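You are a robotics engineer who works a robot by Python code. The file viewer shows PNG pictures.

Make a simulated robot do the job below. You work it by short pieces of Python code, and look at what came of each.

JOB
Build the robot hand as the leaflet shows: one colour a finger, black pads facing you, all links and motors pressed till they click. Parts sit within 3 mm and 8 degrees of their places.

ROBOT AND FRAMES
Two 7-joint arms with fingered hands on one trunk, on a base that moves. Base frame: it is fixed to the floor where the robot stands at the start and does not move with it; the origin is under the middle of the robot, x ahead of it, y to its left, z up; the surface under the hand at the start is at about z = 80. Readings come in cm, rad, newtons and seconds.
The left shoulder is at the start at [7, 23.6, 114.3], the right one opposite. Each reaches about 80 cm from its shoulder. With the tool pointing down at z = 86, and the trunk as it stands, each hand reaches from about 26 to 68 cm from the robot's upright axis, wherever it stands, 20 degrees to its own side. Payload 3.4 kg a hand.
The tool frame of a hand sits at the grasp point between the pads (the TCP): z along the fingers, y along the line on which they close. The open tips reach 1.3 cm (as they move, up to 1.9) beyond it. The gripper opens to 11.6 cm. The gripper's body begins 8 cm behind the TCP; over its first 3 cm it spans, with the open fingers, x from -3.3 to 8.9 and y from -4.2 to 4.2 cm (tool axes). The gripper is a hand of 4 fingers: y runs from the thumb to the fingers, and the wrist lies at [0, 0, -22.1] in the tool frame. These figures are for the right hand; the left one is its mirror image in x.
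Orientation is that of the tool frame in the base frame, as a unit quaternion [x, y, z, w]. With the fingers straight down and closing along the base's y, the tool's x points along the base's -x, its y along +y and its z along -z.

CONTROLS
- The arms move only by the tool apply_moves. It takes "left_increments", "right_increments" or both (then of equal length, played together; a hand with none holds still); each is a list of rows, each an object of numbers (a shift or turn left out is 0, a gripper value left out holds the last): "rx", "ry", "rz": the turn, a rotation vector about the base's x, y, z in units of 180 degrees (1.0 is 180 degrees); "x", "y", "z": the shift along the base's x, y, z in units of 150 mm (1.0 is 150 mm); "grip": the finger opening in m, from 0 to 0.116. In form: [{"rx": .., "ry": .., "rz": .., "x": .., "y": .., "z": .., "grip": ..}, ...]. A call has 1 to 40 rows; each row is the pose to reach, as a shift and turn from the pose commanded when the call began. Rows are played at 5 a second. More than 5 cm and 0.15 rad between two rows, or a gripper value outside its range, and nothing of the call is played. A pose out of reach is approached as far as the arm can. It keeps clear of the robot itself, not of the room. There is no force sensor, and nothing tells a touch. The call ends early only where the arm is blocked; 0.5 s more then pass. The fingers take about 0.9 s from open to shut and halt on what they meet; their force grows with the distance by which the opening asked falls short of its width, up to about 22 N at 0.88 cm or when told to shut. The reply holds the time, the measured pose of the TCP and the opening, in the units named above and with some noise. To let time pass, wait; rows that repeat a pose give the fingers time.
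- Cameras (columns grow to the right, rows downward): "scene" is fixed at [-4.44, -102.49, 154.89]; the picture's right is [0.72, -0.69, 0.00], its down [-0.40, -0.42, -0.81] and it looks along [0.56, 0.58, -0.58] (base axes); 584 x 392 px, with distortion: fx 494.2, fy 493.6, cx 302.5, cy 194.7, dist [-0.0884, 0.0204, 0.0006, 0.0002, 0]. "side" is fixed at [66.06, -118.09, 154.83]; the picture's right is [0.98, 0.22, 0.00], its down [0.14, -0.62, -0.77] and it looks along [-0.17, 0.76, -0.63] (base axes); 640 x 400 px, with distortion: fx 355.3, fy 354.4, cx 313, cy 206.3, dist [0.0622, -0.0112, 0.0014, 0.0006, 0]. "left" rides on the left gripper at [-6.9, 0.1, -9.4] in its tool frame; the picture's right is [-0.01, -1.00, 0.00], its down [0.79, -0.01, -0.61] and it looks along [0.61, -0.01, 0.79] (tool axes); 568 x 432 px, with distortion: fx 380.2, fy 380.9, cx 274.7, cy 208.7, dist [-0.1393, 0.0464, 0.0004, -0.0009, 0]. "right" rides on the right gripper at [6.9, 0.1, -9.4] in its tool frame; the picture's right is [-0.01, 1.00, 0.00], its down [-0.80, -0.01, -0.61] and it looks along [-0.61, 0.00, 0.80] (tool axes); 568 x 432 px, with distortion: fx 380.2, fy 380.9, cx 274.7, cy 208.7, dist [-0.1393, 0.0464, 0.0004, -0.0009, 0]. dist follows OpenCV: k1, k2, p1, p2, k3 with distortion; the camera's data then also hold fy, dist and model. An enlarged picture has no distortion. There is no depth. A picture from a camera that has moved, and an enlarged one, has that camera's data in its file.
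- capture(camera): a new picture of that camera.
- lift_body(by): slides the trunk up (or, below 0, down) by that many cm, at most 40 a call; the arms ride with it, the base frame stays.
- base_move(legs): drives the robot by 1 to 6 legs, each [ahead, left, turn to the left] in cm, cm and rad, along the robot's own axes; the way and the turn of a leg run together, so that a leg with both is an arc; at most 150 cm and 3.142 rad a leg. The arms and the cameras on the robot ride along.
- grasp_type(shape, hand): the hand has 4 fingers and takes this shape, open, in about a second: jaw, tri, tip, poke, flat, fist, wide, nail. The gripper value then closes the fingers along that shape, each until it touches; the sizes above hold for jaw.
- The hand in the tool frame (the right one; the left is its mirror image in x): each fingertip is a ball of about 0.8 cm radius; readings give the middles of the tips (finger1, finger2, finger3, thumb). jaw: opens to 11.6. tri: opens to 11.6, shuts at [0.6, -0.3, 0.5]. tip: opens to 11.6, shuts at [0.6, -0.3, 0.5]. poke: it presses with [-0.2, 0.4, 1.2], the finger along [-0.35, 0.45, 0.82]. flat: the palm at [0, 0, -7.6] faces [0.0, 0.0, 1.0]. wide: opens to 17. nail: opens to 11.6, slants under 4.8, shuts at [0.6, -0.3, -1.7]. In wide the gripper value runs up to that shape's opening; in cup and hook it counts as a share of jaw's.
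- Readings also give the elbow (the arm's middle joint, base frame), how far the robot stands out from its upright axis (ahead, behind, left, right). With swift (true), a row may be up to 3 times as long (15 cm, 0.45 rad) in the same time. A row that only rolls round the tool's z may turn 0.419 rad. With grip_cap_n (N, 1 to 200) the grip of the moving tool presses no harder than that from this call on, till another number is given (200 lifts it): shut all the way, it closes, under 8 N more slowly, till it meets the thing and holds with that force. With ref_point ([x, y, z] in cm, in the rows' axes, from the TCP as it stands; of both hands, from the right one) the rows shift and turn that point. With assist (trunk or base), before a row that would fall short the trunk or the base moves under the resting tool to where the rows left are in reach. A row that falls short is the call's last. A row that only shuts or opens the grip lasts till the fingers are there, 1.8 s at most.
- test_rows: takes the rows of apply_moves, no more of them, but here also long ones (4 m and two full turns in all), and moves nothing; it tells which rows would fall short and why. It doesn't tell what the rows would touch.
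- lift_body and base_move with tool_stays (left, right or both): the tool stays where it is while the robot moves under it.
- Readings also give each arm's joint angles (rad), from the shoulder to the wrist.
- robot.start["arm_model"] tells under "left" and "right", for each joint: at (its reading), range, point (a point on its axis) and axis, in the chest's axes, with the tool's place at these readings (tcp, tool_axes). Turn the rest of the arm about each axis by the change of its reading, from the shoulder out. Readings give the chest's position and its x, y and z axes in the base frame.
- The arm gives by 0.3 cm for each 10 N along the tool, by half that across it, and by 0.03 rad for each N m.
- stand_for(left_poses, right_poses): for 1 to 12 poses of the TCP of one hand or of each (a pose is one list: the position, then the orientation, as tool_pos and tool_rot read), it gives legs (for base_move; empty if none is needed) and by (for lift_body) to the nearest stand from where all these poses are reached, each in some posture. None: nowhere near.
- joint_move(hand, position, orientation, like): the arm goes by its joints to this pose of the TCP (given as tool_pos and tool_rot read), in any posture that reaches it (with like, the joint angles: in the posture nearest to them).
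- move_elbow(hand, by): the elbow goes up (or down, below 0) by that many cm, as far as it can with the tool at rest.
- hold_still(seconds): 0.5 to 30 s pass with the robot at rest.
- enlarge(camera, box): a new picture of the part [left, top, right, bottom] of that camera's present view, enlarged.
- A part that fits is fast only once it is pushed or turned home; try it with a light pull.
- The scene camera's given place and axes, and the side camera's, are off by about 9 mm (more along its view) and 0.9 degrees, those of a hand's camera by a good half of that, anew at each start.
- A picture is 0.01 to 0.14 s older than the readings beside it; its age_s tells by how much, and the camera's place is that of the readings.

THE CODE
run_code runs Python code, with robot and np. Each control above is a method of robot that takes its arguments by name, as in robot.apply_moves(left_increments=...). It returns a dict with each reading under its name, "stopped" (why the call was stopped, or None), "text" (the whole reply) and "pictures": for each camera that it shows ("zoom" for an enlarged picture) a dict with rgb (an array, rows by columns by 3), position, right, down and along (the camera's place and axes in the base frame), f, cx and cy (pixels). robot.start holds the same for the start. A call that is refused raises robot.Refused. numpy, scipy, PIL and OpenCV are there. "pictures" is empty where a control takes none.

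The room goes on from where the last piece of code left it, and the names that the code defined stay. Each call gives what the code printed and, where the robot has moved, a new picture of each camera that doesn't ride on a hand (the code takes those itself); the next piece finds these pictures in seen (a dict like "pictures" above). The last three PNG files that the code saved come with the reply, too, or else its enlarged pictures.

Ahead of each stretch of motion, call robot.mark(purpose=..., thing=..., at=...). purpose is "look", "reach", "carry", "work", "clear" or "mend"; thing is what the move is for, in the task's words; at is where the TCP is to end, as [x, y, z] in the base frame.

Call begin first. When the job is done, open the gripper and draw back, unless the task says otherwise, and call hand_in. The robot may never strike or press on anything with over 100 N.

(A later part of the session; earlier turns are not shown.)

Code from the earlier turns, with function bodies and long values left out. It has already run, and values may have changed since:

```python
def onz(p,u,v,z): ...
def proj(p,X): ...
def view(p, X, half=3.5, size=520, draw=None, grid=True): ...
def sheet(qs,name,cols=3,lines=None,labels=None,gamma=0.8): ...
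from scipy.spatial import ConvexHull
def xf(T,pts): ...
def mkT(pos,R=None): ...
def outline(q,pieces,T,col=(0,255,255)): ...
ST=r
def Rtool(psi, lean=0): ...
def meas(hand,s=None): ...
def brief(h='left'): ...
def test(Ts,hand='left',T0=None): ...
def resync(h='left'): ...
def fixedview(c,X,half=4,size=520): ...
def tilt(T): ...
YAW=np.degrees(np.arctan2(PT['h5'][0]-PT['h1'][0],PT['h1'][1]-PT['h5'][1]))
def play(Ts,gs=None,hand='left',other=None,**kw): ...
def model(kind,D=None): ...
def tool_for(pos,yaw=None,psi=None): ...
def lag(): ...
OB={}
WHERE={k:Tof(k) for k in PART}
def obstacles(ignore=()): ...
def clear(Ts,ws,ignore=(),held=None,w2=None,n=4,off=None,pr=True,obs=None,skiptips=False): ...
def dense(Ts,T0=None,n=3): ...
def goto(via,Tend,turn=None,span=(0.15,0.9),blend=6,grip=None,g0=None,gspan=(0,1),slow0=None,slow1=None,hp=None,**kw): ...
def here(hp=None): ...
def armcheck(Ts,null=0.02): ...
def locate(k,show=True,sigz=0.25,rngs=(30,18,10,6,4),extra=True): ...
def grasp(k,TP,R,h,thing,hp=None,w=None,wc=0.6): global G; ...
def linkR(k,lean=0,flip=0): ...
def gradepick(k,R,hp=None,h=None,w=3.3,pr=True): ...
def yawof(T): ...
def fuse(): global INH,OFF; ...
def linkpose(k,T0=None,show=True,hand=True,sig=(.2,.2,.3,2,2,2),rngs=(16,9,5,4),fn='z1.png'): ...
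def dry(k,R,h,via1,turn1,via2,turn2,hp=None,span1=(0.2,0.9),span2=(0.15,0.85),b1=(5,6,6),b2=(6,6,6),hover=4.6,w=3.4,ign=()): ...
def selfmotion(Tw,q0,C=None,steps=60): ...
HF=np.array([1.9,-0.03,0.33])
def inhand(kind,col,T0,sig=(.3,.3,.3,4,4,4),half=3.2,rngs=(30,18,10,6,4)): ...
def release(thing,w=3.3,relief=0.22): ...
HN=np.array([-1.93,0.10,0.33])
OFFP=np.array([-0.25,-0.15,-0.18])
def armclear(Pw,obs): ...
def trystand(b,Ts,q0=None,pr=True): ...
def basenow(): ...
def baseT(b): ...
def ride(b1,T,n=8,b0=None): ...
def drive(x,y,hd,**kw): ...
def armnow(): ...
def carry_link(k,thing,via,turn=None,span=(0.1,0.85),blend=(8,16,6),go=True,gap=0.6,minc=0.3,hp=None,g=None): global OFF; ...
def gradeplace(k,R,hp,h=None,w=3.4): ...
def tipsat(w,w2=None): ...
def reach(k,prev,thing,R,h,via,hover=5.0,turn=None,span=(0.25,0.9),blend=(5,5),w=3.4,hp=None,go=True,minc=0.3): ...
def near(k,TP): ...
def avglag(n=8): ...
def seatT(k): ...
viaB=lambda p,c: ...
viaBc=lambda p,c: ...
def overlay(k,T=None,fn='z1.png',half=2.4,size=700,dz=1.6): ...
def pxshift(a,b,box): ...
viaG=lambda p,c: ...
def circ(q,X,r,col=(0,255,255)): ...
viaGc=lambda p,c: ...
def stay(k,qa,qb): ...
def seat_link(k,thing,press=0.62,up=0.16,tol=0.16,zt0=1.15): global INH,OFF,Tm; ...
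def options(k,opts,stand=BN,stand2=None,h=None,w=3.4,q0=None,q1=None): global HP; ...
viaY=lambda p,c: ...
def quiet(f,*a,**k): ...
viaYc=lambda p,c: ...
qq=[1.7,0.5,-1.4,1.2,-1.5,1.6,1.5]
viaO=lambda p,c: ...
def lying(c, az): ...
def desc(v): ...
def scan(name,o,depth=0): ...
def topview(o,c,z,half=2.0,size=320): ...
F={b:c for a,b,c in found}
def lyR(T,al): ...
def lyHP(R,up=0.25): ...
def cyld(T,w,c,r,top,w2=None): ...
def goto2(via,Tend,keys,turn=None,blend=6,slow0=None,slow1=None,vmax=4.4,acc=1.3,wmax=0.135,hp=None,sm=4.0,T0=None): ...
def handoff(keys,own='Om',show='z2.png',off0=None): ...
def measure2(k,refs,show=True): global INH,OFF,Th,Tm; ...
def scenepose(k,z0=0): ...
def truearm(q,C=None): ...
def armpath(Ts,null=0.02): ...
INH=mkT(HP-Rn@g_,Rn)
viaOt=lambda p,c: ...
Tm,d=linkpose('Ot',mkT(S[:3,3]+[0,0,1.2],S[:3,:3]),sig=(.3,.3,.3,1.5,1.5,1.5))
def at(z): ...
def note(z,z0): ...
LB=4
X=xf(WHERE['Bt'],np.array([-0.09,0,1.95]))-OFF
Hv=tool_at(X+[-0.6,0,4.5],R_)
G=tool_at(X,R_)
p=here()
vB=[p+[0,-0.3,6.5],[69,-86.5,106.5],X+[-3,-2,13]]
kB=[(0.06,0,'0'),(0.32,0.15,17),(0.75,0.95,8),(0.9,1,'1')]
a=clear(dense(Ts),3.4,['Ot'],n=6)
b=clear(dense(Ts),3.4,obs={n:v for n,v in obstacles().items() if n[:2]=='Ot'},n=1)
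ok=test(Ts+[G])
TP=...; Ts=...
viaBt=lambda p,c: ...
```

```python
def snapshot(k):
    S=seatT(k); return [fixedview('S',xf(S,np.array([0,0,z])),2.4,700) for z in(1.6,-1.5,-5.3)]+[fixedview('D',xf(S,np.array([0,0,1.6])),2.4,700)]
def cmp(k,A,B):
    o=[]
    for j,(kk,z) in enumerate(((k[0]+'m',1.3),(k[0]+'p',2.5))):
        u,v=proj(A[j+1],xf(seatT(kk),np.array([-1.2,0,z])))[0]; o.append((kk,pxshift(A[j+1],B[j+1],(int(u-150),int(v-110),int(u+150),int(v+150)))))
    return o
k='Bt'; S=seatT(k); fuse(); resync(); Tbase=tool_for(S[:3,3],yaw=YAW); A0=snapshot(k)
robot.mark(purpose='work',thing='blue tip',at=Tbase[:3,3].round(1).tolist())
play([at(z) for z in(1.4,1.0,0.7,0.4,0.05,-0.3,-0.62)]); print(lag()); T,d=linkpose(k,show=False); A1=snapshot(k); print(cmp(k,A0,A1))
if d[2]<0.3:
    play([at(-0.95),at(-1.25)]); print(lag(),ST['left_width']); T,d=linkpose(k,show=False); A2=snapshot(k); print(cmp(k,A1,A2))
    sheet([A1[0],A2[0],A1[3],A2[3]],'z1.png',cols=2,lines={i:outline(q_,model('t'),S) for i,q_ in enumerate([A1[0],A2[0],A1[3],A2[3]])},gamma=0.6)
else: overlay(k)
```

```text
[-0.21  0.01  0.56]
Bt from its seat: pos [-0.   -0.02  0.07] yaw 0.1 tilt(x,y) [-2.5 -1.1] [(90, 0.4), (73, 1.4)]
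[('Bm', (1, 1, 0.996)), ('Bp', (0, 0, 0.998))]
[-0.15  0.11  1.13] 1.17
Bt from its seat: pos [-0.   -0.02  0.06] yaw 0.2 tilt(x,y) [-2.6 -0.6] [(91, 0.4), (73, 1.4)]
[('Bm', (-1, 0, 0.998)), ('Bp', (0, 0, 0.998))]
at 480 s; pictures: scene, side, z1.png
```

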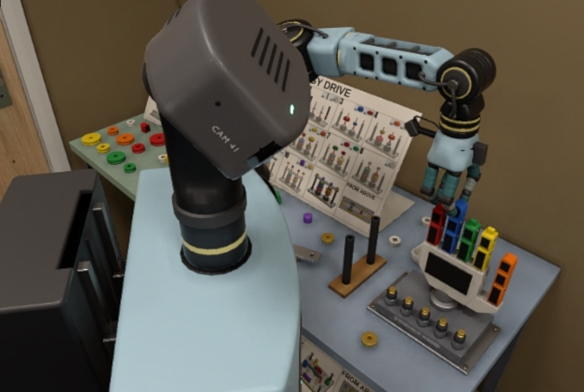

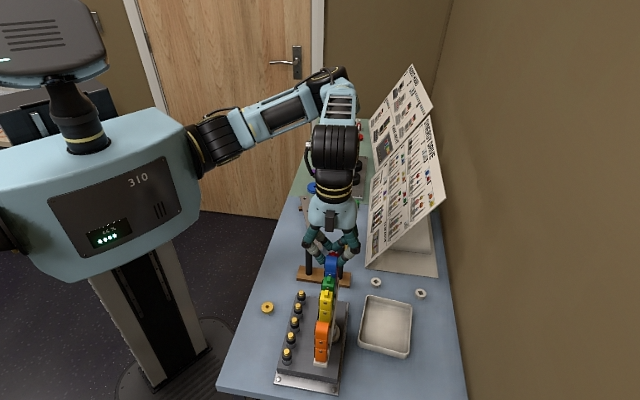

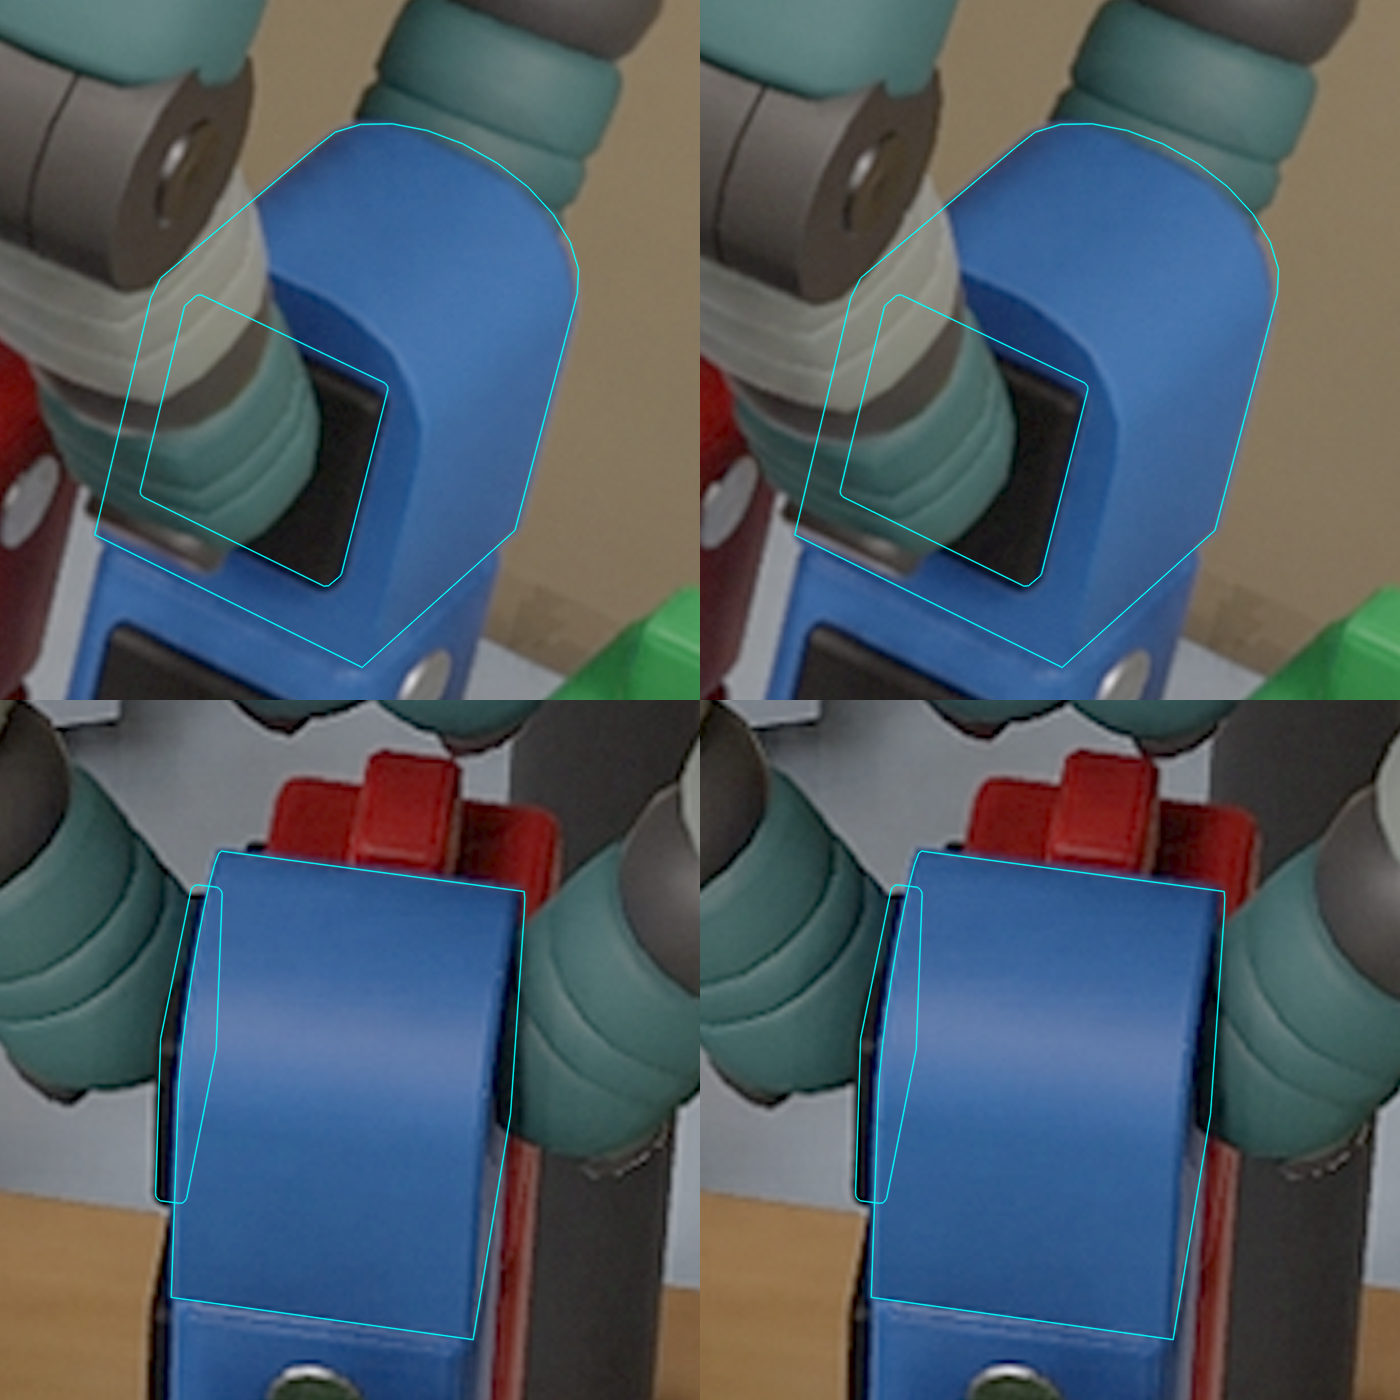

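```python
robot.mark(purpose='work',thing='blue tip, light pull',at=Tbase[:3,3].round(1).tolist())
play([at(-0.5),at(0.15)]); print(lag(),ST['left_width']); T,d=linkpose(k,show=False); A3=snapshot(k); print(cmp(k,A2,A3))
print(pxshift(A2[0],A3[0],(380,140,600,420)),pxshift(A2[3],A3[3],(200,130,500,260)),'finger',pxshift(A2[0],A3[0],(100,60,260,280)))
sheet([A3[0],A3[3]],'z1.png',cols=2,lines={i:outline(q_,model('t'),S) for i,q_ in enumerate([A3[0],A3[3]])},gamma=0.6); WHERE[k]=S.copy()
```

```text
[-0.07  0.07 -0.06] 1.1
Bt from its seat: pos [ 0.   -0.02  0.06] yaw 0.1 tilt(x,y) [-2.1 -1. ] [(90, 0.4), (71, 1.5)]
[('Bm', (1, 0, 0.998)), ('Bp', (0, 0, 0.998))]
(4, -6, 0.922) (3, 0, 0.986) finger (22, -27, 0.961)
at 485 s; pictures: scene, side, z1.png
```

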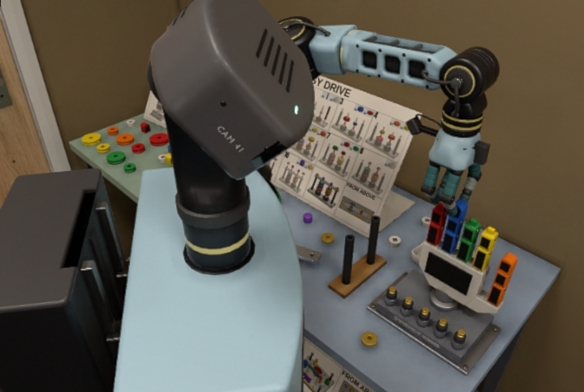

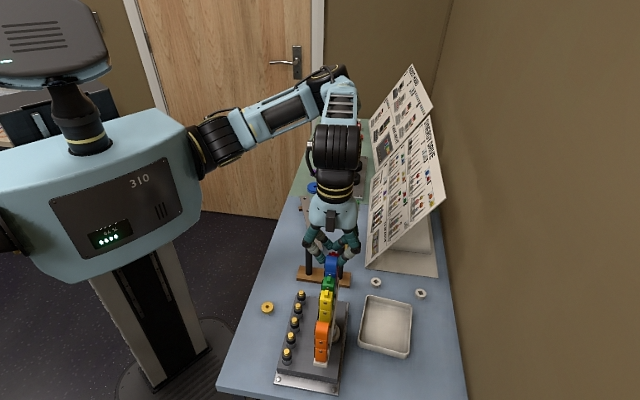

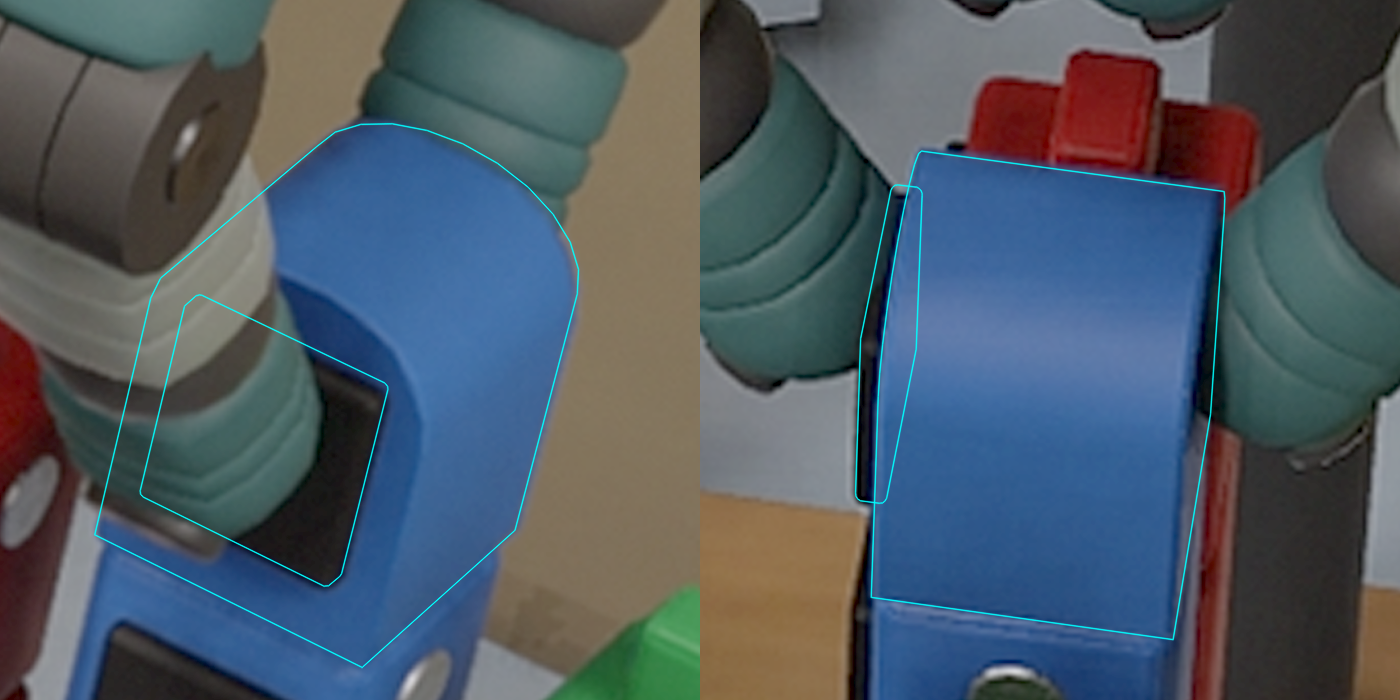

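```python
OFF=OFFP.copy(); bn=list(basenow())+[0]
options('Gt',[(HN,0,l_,92.5) for l_ in(6,10,14)],stand=bn,h=1.8,q0=[1.6,1.9,-1.6,1.8,-1.5,1.5,-2.0],q1=qq)
options('Gt',[(HF,180,l_,-87.5) for l_ in(-6,-10,-14)],stand=bn,h=1.8,q0=[1.6,1.9,-1.6,1.8,-1.5,1.5,1.0],q1=qq[:6]+[-1.6])
```

```text
near 0 6 psi -27 [('dplate', (0.09, 0)), ('rod4', (0.13, 0)), ('dplate', (0.13, 0))] | [("Ym'", (0.26, 0)), ("Gm'", (0.59, 0)), ('Gm', (0.99, 0)), ('Bt', (1.17, 0))]
      (np.float64(0.0), 41.2, ('rod4', 3.4), [31.0, -26.0, 116.0], [1.35, 2.14, -1.79, 1.76, -1.56, 1.26, -1.85])
      (np.float64(0.0), 41.2, ("Rm'", 12.5), [55.0, -48.0, 119.0], [1.81, 0.85, -1.47, 1.76, -1.36, 1.71, 1.56])
near 0 10 psi -27 [('dplate', (0.09, 0)), ('rod4', (0.46, 0)), ('dplate', (0.4, 0))] | [("Ym'", (0.53, 0)), ("Gm'", (0.59, 0)), ('Gm', (0.99, 0)), ('Bt', (1.14, 0))]
      (np.float64(0.0), 41.8, ('rod4', 3.4), [33.0, -26.0, 116.0], [1.33, 2.08, -1.77, 1.73, -1.56, 1.32, -1.83])
      (np.float64(0.0), 40.2, ("Rm'", 12.5), [54.0, -46.0, 119.0], [1.78, 0.91, -1.43, 1.81, -1.37, 1.66, 1.56])
near 0 14 psi -27 [('dplate', (0.09, 0)), ('rod4', (0.8, 0)), ('dplate', (0.5, 0))] | [("Gm'", (0.59, 0)), ("Ym'", (0.79, 0)), ('Gm', (0.99, 0)), ('Bt', (1.1, 0))]
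      (np.float64(0.0), 42.5, ('rod4', 4.3), [34.0, -26.0, 116.0], [1.31, 2.03, -1.75, 1.69, -1.57, 1.39, -1.81])
      (np.float64(0.0), 39.3, ('Rm', 12.8), [54.0, -45.0, 118.0], [1.74, 0.96, -1.39, 1.86, -1.37, 1.61, 1.55])
far 180 -6 psi 153 [('dplate', (0.03, 0)), ('rod4', (0.12, 0)), ('dplate', (0.13, 0))] | [("Ym'", (0.26, 0)), ("Gm'", (0.54, 0)), ('Gm', (0.99, 0)), ('Bt', (1.16, 0))]
      (np.float64(0.0), 41.2, ('rod4', 3.4), [31.0, -26.0, 116.0], [1.35, 2.13, -1.79, 1.76, -1.56, 1.26, 1.29])
      (np.float64(0.0), 41.1, ("Rm'", 12.5), [55.0, -48.0, 119.0], [1.81, 0.85, -1.47, 1.77, -1.36, 1.71, -1.58])
far 180 -10 psi 153 [('dplate', (0.03, 0)), ('rod4', (0.45, 0)), ('dplate', (0.39, 0))] | [("Ym'", (0.52, 0)), ("Gm'", (0.54, 0)), ('Gm', (0.99, 0)), ('Bt', (1.1, 0))]
      (np.float64(0.0), 41.9, ('rod4', 3.4), [33.0, -26.0, 116.0], [1.33, 2.08, -1.77, 1.73, -1.56, 1.32, 1.31])
      (np.float64(0.0), 40.2, ("Rm'", 12.4), [54.0, -46.0, 119.0], [1.77, 0.91, -1.43, 1.81, -1.37, 1.66, -1.58])
far 180 -14 psi 153 [('dplate', (0.03, 0)), ('rod4', (0.79, 0)), ('dplate', (0.44, 0))] | [("Gm'", (0.54, 0)), ("Ym'", (0.79, 0)), ('Gm', (0.99, 0)), ('Bt', (1.09, 0))]
      (np.float64(0.0), 42.6, ('rod4', 4.3), [34.0, -26.0, 116.0], [1.31, 2.03, -1.75, 1.69, -1.57, 1.38, 1.33])
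      (np.float64(0.0), 39.2, ('Rm', 12.9), [54.0, -45.0, 118.0], [1.74, 0.96, -1.39, 1.86, -1.37, 1.61, -1.59])
at 485 s; pictures: none, as the robot has not moved
```

```python
print(OB['dplate'].round(2).tolist(),OB['rod4'].mean(0),np.ptp(OB['rod4'],axis=0))
def hulllines(v):
    lo=v[v[:,2]<v[:,2].min()+0.01]; hi=v[v[:,2]>v[:,2].max()-0.01]; o=[]
    for w_ in(lo,hi):
        h_=ConvexHull(w_[:,:2]).vertices; o.append(w_[np.r_[h_,h_[0]]])
    return o
qs=[view(F[n],np.array([57.5,-25,82]),7,700) for n in('S_','D_')]
HP=HN.copy(); G=gradepick('Gt',linkR('Gt',16),HN,1.85,3.1)[0]
sheet(qs,'z1.png',cols=2,lines={i:hulllines(OB['dplate'])+hulllines(OB['rod4'])+outline(q_,model('t'),WHERE['Gt'])+[circ(q_,xf(G,np.array(t_)),0.8,(255,0,255)) for t_ in tipsat(3.1)] for i,q_ in enumerate(qs)},gamma=0.7)
```

```text
[[51.3, -24.5, 80.0], [51.3, -24.5, 81.2], [51.3, 5.0, 80.0], [51.3, 5.0, 81.2], [60.5, -24.5, 80.0], [60.5, -24.5, 81.2], [60.5, 5.0, 80.0], [60.5, 5.0, 81.2]] [ 56.35 -20.55  87.95] [ 1.14  1.14 15.9 ]
at 485 s; pictures: z1.png
```

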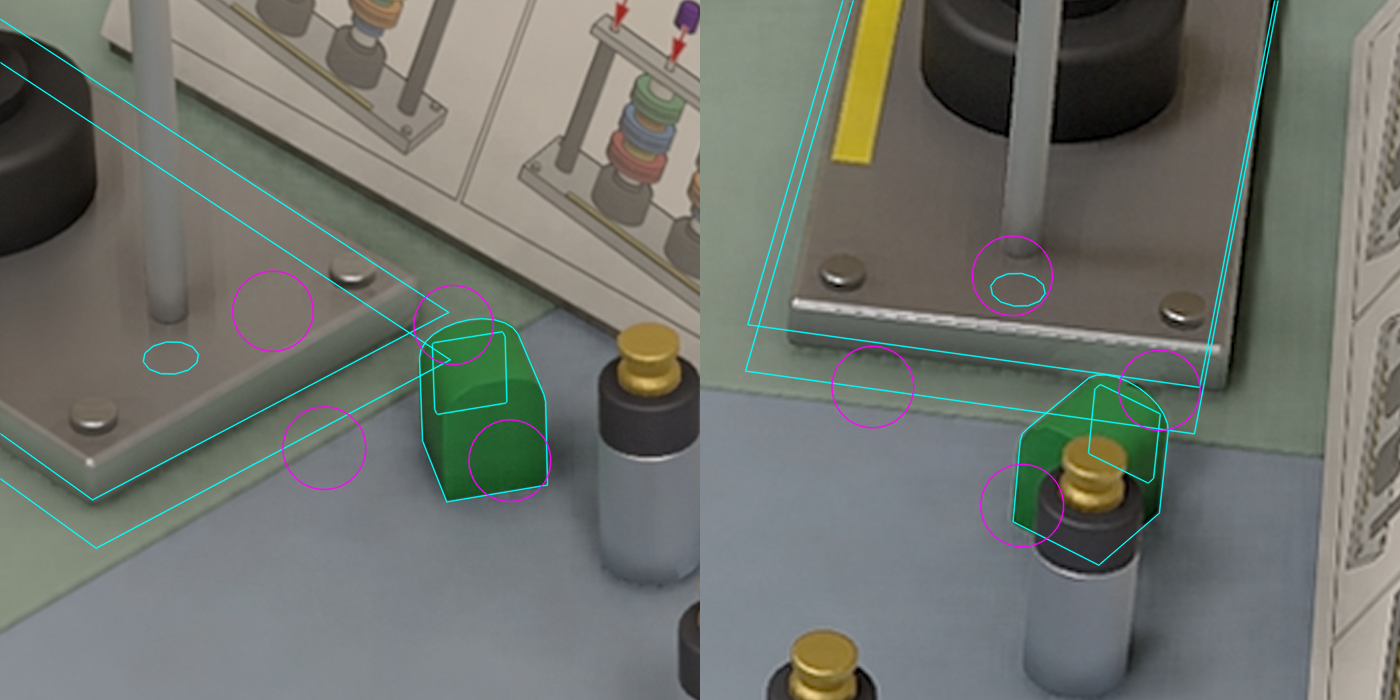

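```python
c1,c2=onz(qs[1],90,302,81.0),onz(qs[1],525,350,81.0); print(c1,c2,onz(qs[0],90,462,81.0))
u_=(c2-c1)/np.linalg.norm(c2-c1); n_=np.array([-u_[1],u_[0],0]); base_=np.array([c1-0.15*n_-0.15*u_,c2-0.15*n_+0.15*u_,c2+28.5*n_+0.15*u_,c1+28.5*n_-0.15*u_])
OB['dplate']=np.vstack([base_*[1,1,0]+[0,0,80],base_*[1,1,0]+[0,0,81.25]]); print(OB['dplate'][:4])
HP=HN.copy(); OFF=OFFP.copy(); LG=17; print(gradepick('Gt',linkR('Gt',LG),HN,1.75,3.4)[1],gradeplace('Gt',Rtool(92.5,LG),HN,1.75)[1])
viaGt=lambda p,c:[p+[0,0,4.5],[57,-50,107],c+[0.5,-5,11],c+[0,-0.3,3]]
TP=reach('Gt',('Bt','blue tip'),'green tip',linkR('Gt',LG),1.75,viaGt,hover=4.5,turn=-120,span=(0.12,0.78),blend=(3.5,9,6,2.5),minc=0.7)
if TP is not None: T,d=linkpose('Bt',hand=False,fn='z2.png')
```

```text
[ 51.99 -23.32  81.  ] [ 60.86 -22.93  81.  ] [ 52.17 -23.31  81.  ]
[[ 51.84 -23.48  80.  ]
 [ 61.02 -23.08  80.  ]
 [ 59.75   5.55  80.  ]
 [ 50.58   5.14  80.  ]]
[('dplate', (0.75, 0)), ('table', (0.89, 0)), ('table', (0.89, 0))] [("Gm'", (0.59, 0)), ('Gm', (0.75, 0)), ('Gm', (0.95, 0)), ('Bt', (1.08, 0))]
clearance [('rod4', (1.09, 74)), ('Rm', (1.23, 0)), ("Rm'", (1.24, 2)), ("Bm'", (1.26, 0)), ('Bm', (1.36, 0))]
clearance [('Bt', (0.56, 4))]
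25 rows: every row is in reach
arm [('rod4', (7.6, 24)), ('leaf2', (9.2, 24))] end q [ 0.79  2.09 -1.36  1.74 -1.35  1.33 -1.83] q7 range -1.83 1.5
t 494.7 left [ 57.17 -26.73  87.37] psi/lean/side [-27.52  16.98   0.22] w 3.44 q [ 1.02  2.08 -1.48  1.75 -1.45  1.43 -1.81] elbow [34.81, -26.64, 120.52] base [9.61, -68.64, -0.576] chest z 114.81
Gt pos [ 58.76 -27.5   79.93] yaw -117.9 tilt(x,y) [ 0. -0.] [(146, 0.5)] OFF here [-0.04 -0.12  0.07]
Bt from its seat: pos [-0.07  0.03 -0.  ] yaw 2.9 tilt(x,y) [0.9 0.2] [(219, 0.6), (138, 1.2)]
at 495 s; pictures: scene, side, z1.png, z2.png
```

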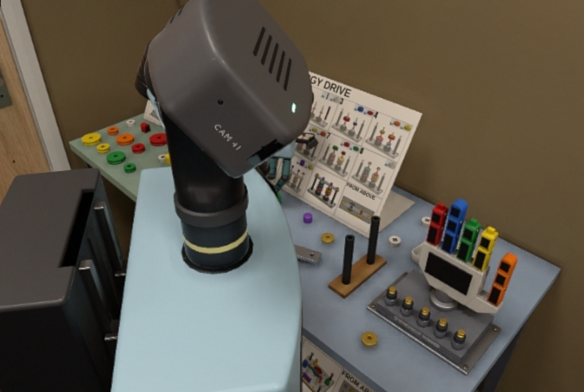

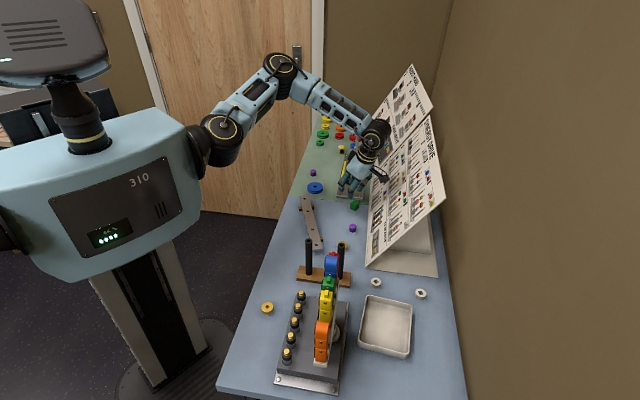

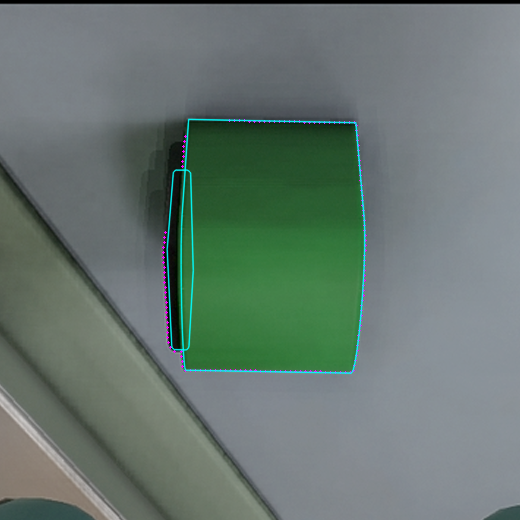

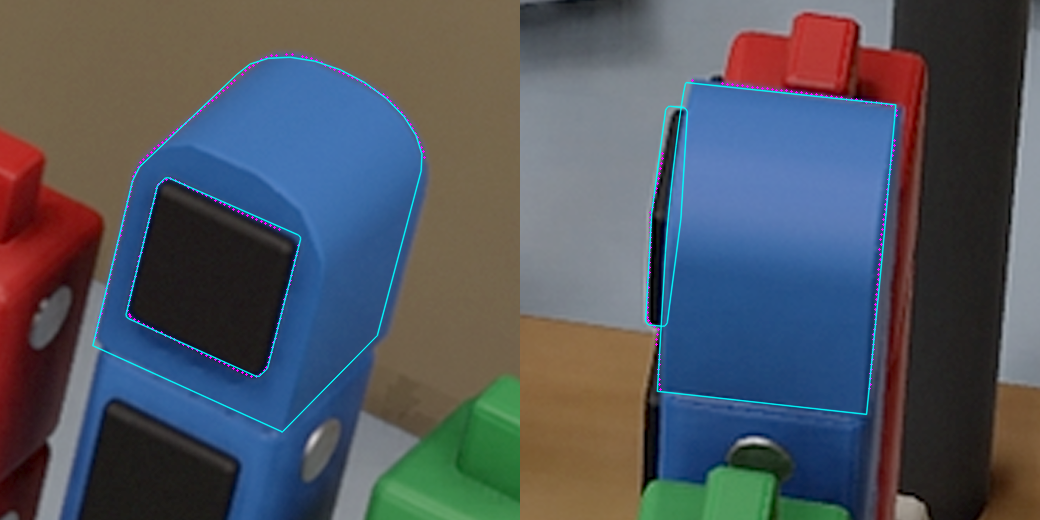

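```python
if near('Gt',TP): grasp('Gt',TP,Rtool(yawof(TP)+90,LG),1.75,'green tip',wc=0.3)
print('pair in part',xf(np.linalg.inv(INH),HN))
viaGtc=lambda p,c:[p+[0,-0.3,6],p+[-1,-9,19],c+[-4.5,6,4.5],c+[0,-0.2,3.8]]
carry_link('Gt','green tip',viaGtc,turn=120,span=(0.2,0.85),blend=(3,8,7,2),go=False)
```

```text
clearance [('dplate', (0.75, 11)), ('table', (0.89, 11)), ('leaf2', (0.98, 11)), ('rod4', (1.08, 0))]
off centre (tool) [-0.11 -0.02 -0.16] [(125, 0.3)] pos [ 58.87 -27.53  80.15] yaw -117.8 tilt(x,y) [ 0. -0.]
held pos [ 58.63 -27.48  80.21] yaw -116.7 tilt(x,y) [ 7.  -1.1] [(99, 0.4)] w 1.47 [[-1.86, 1.94, 0.43], [1.9, 0.64, 0.21], [1.89, -0.48, 0.24], [-1.82, -1.63, 0.43]]
pair in part [-0.13 -0.12  1.56]
clearance [("Gm'", (0.58, 74)), ('Bt', (0.99, 74)), ('rod4', (1.37, 0)), ("Ym'", (1.44, 71)), ("Bm'", (1.47, 74))]
27 rows: every row is in reach
arm [('rod4', (5.6, 0)), ('leaf2', (7.4, 0))] end q [-0.55  2.38  0.73  1.84 -0.84  1.16  1.3 ] q7 range -1.81 1.3
at 497 s; pictures: scene, side, z1.png, z2.png
```

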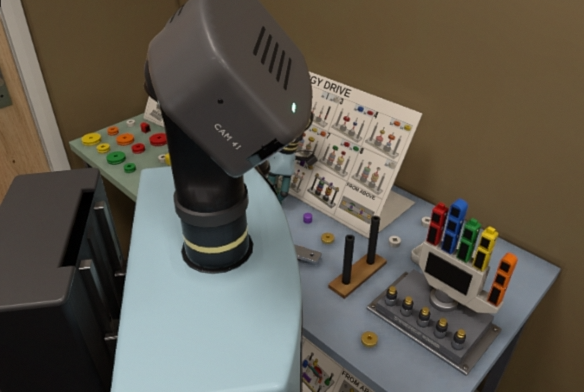

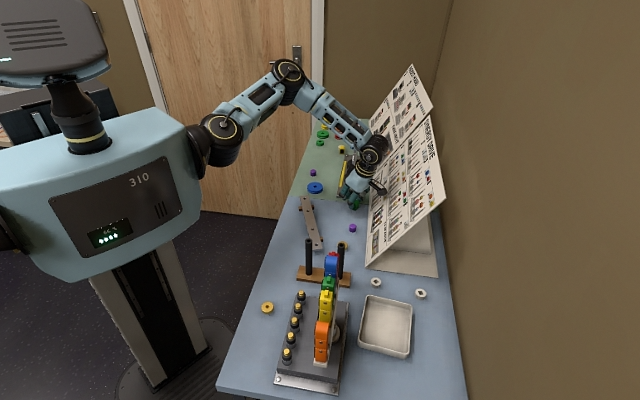

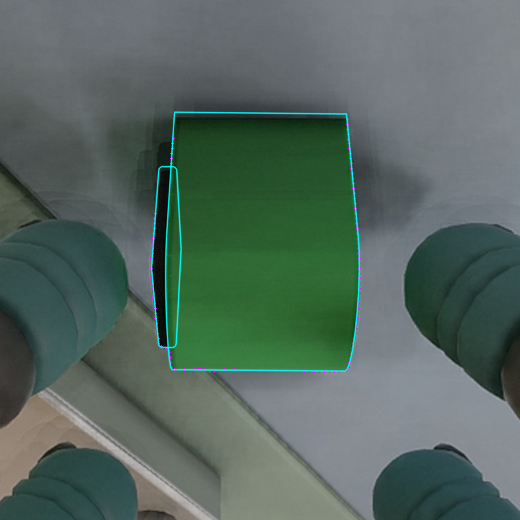

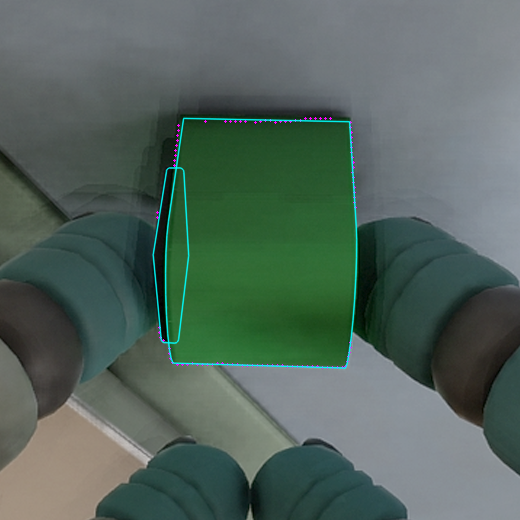

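```python
g_=xf(np.linalg.inv(INH),HP); Rn=(np.linalg.inv(meas('left'))@TP)[:3,:3]; INH=mkT(HP-Rn@g_,Rn)
VG={'a':(lambda p,c:[p+[0,-0.3,6],[57,-46,96],c+[-5,6,4.5],c+[0,-0.2,3.8]],(0.15,0.8)),
    'b':(lambda p,c:[p+[0,-0.3,6],[56,-49,97],c+[-6,5,4.5],c+[0,-0.2,3.8]],(0.1,0.6)),
    'c':(lambda p,c:[p+[0,-0.3,6],[58,-47,97],c+[-5,6,4.5],c+[0,-0.2,3.8]],(0.3,0.88))}
for n_,(v_,sp) in VG.items():
    print(n_); carry_link('Gt','green tip',v_,turn=120,span=sp,blend=(3,8,7,2),go=False)
```

```text
a
clearance [("Gm'", (0.58, 74)), ('Bt', (0.99, 74)), ('rod4', (1.41, 0)), ("Ym'", (1.44, 71)), ("Bm'", (1.47, 74))]
27 rows: every row is in reach
arm [('rod4', (5.6, 0)), ('leaf2', (7.4, 0))] end q [-0.53  2.35  0.72  1.88 -0.86  1.12  1.33] q7 range -1.81 1.33
b
clearance [("Gm'", (0.58, 80)), ('Bt', (0.99, 80)), ('rod4', (1.42, 0)), ("Ym'", (1.44, 77)), ("Bm'", (1.47, 80))]
29 rows: every row is in reach
arm [('rod4', (5.6, 0)), ('leaf2', (7.4, 0))] end q [-0.54  2.34  0.74  1.88 -0.88  1.13  1.34] q7 range -1.81 1.35
c
clearance [("Gm'", (0.58, 77)), ('Bt', (0.99, 77)), ('rod4', (1.4, 0)), ("Ym'", (1.44, 74)), ("Bm'", (1.47, 77))]
28 rows: every row is in reach
arm [('rod4', (5.6, 0)), ('leaf2', (7.4, 0))] end q [-0.52  2.36  0.71  1.88 -0.85  1.12  1.32] q7 range -1.81 1.32
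at 497 s; pictures: scene, side
```

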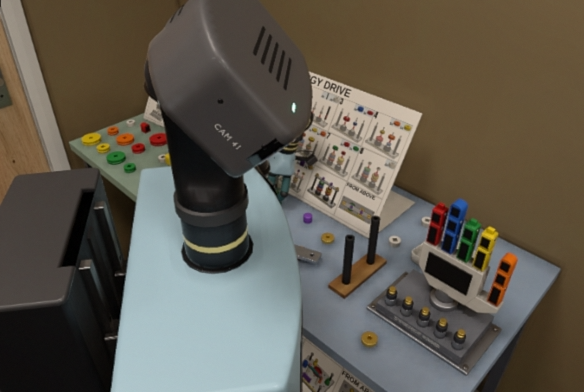

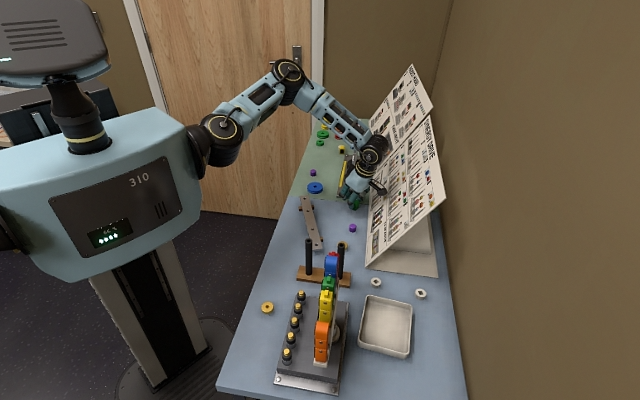

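```python
S=seatT('Gt'); H=tool_for(S[:3,3]+[0,0,1.45],yaw=YAW); c=xf(H,HP); p=here()
probe=[mkT(H[:3,3]+d_,H[:3,:3]) for d_ in([0,-8,0],[-3,-16,0],[-8,-22,-2])]
VG['o']=(viaGtc,(0.2,0.85))
for n_,(v_,sp) in VG.items():
    Ts,gs=goto(v_(p,c),H,turn=120,span=sp,blend=[3,8,7,2],slow0=(1,0.9),slow1=(1.5,1.0)); print(n_,quiet(test,Ts+probe)[1].strip()[:230])
```

```text
a 30 rows: every row is in reach
b 32 rows: every row is in reach
c 31 rows: every row is in reach
o 30 rows: left hand would fall short: row 29, 30 (row 29: joint 1, 2 at its end (1 is at the shoulder); short by 4.3 cm and 0.0 rad; another posture of the arm reaches the last pose; with assist the robot looks for a place from whi
at 497 s; pictures: scene, side
```

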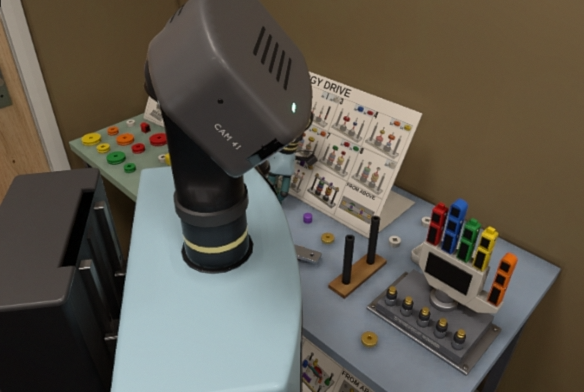

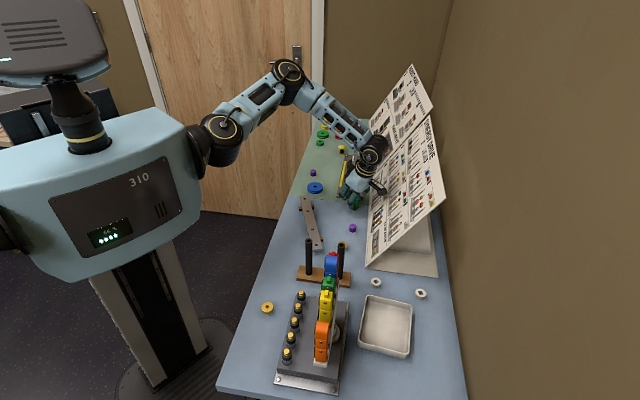

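```python
carry_link('Gt','green tip',VG['a'][0],turn=120,span=VG['a'][1],blend=(3,8,7,2)); print(ST['left_width'])
```

```text
clearance [("Gm'", (0.58, 74)), ('Bt', (0.99, 74)), ('rod4', (1.41, 0)), ("Ym'", (1.44, 71)), ("Bm'", (1.47, 74))]
27 rows: every row is in reach
arm [('rod4', (5.6, 0)), ('leaf2', (7.4, 0))] end q [-0.53  2.35  0.72  1.88 -0.86  1.12  1.33] q7 range -1.81 1.33
t 504.0 left [ 59.23 -79.06 107.19] psi/lean/side [92.61 17.24  0.07] w 1.47 q [ 1.44  0.93 -0.97  1.9  -1.49  1.76  1.59] elbow [55.26, -45.67, 113.91] base [9.61, -68.65, -0.576] chest z 114.69
hand pos [ 59.21 -77.21 104.83] yaw 3.4 tilt(x,y) [-2.2  3.6] [(111, 0.2)] | map pos [ 58.83 -77.23 104.68] yaw 3.2 tilt(x,y) [-1.9  2.7] [(33, 0.6), (44, 0.2)] | OFF [-0.37 -0.04 -0.15] | in tool [-2.    0.01 -0.24]
error to target [-0.04  0.07  1.53]
1.47
at 504 s; pictures: scene, side, z1.png
```

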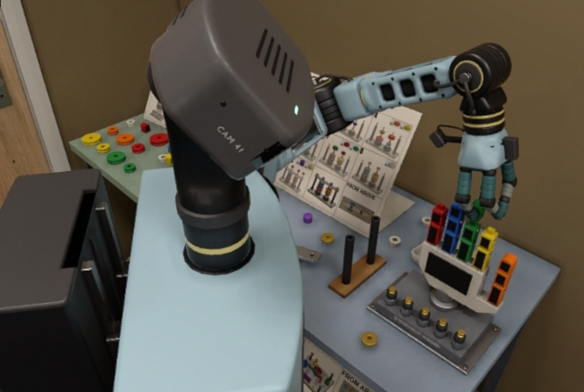

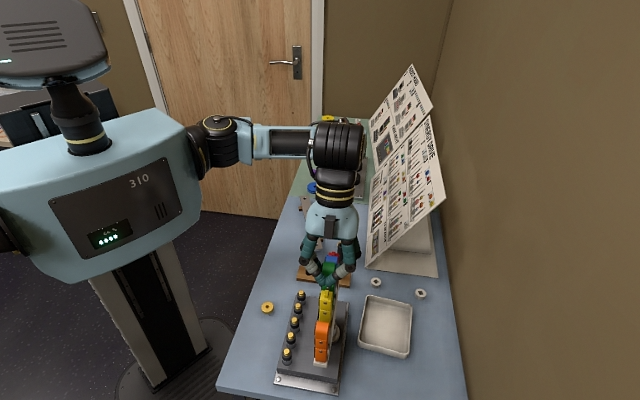

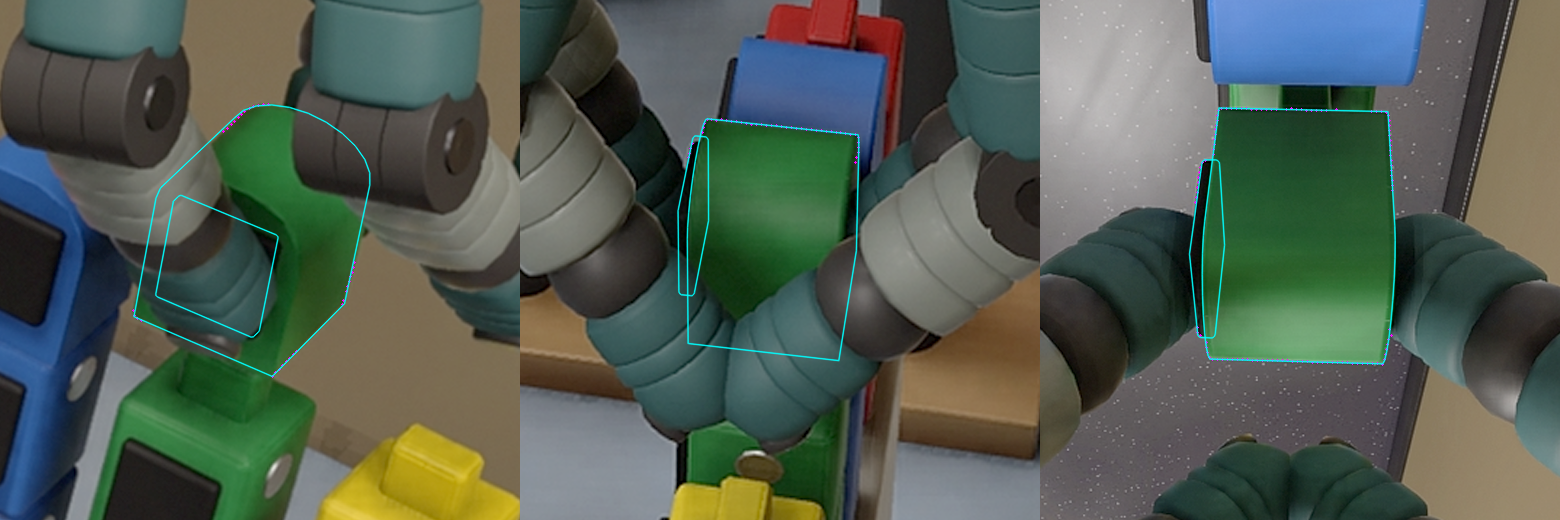

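```python
def seat_tip(k,thing,press=1.05,up=0.15,tol=0.13):
    global Tm,S,Tbase,A0,A2,A3
    S=seatT(k); fuse()
    for it in range(3):
        err=(np.linalg.inv(S)@Tm); z0=err[2,3]; tl=np.degrees(np.arccos(min(1,err[2,2]))); ya=abs(np.degrees(np.arctan2(err[1,0],err[0,0])))
        if np.abs(err[:2,3]).max()<tol+0.03*it and tl<2.5 and ya<3: break
        if it==2 or np.abs(err[:2,3]).max()>0.6: print('not aligned',tilt(err)); return False
        resync(); zt=max(1.15,z0-0.35); Ts=[tool_for(S[:3,3]+[0,0,z],yaw=YAW) for z in ((z0+zt)/2,zt)]
        robot.mark(purpose='carry',thing=thing,at=(Ts[-1][:3,3]-[0,0,zt]).round(1).tolist())
        play(Ts); Tm,d=linkpose(k,mkT(S[:3,3]+[0,0,zt],S[:3,:3]),sig=(.3,.3,.3,1.5,1.5,1.5),fn='z2.png'); fuse()
    resync(); z0=Tm[2,3]-S[2,3]; Tbase=tool_for(S[:3,3],yaw=YAW); A0=snapshot(k)
    robot.mark(purpose='work',thing=thing,at=Tbase[:3,3].round(1).tolist())
    play([at(z) for z in([z0-0.2] if z0>1.35 else [])+[min(1.0,z0-0.1),0.7,0.4,0.05,-0.3,-0.7,-press]]); print('pressed',lag(),ST['left_width'])
    T,d=linkpose(k,show=False); A2=snapshot(k); print(cmp(k,A0,A2)); pics=[A2[0],A2[3]]
    if d[2]<0.09:
        robot.mark(purpose='work',thing=thing+', light pull',at=Tbase[:3,3].round(1).tolist())
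        play([at(-0.4),at(up)]); print('pulled',lag()); T,d=linkpose(k,show=False); A3=snapshot(k); pics+=[A3[0],A3[3]]; WHERE[k]=S.copy()
        print('side view shift',pxshift(A2[3],A3[3],(200,130,500,260)))
    sheet(pics,'z1.png',cols=2,lines={i:outline(q_,model('t'),S) for i,q_ in enumerate(pics)},gamma=0.6)
seat_tip('Gt','green tip')
```

```text
Gt from its seat: pos [0.02 0.08 1.29] yaw 0.1 tilt(x,y) [ 0.2 -2.4] [(20, 0.8), (56, 0.3)]
pressed [-0.03 -0.2   0.85] 1.59
Gt from its seat: pos [-0.09 -0.04  0.08] yaw 1.1 tilt(x,y) [ 2.3 -0.5] [(24, 0.4), (70, 0.4)]
[('Gm', (1, 1, 0.996)), ('Gp', (0, 0, 0.999))]
pulled [ 0.01 -0.12 -0.24]
Gt from its seat: pos [0.01 0.01 0.07] yaw -0.5 tilt(x,y) [ 0.4 -1.1] [(22, 0.4), (59, 0.4)]
side view shift (2, -1, 0.981)
at 507 s; pictures: scene, side, z2.png, z1.png
```

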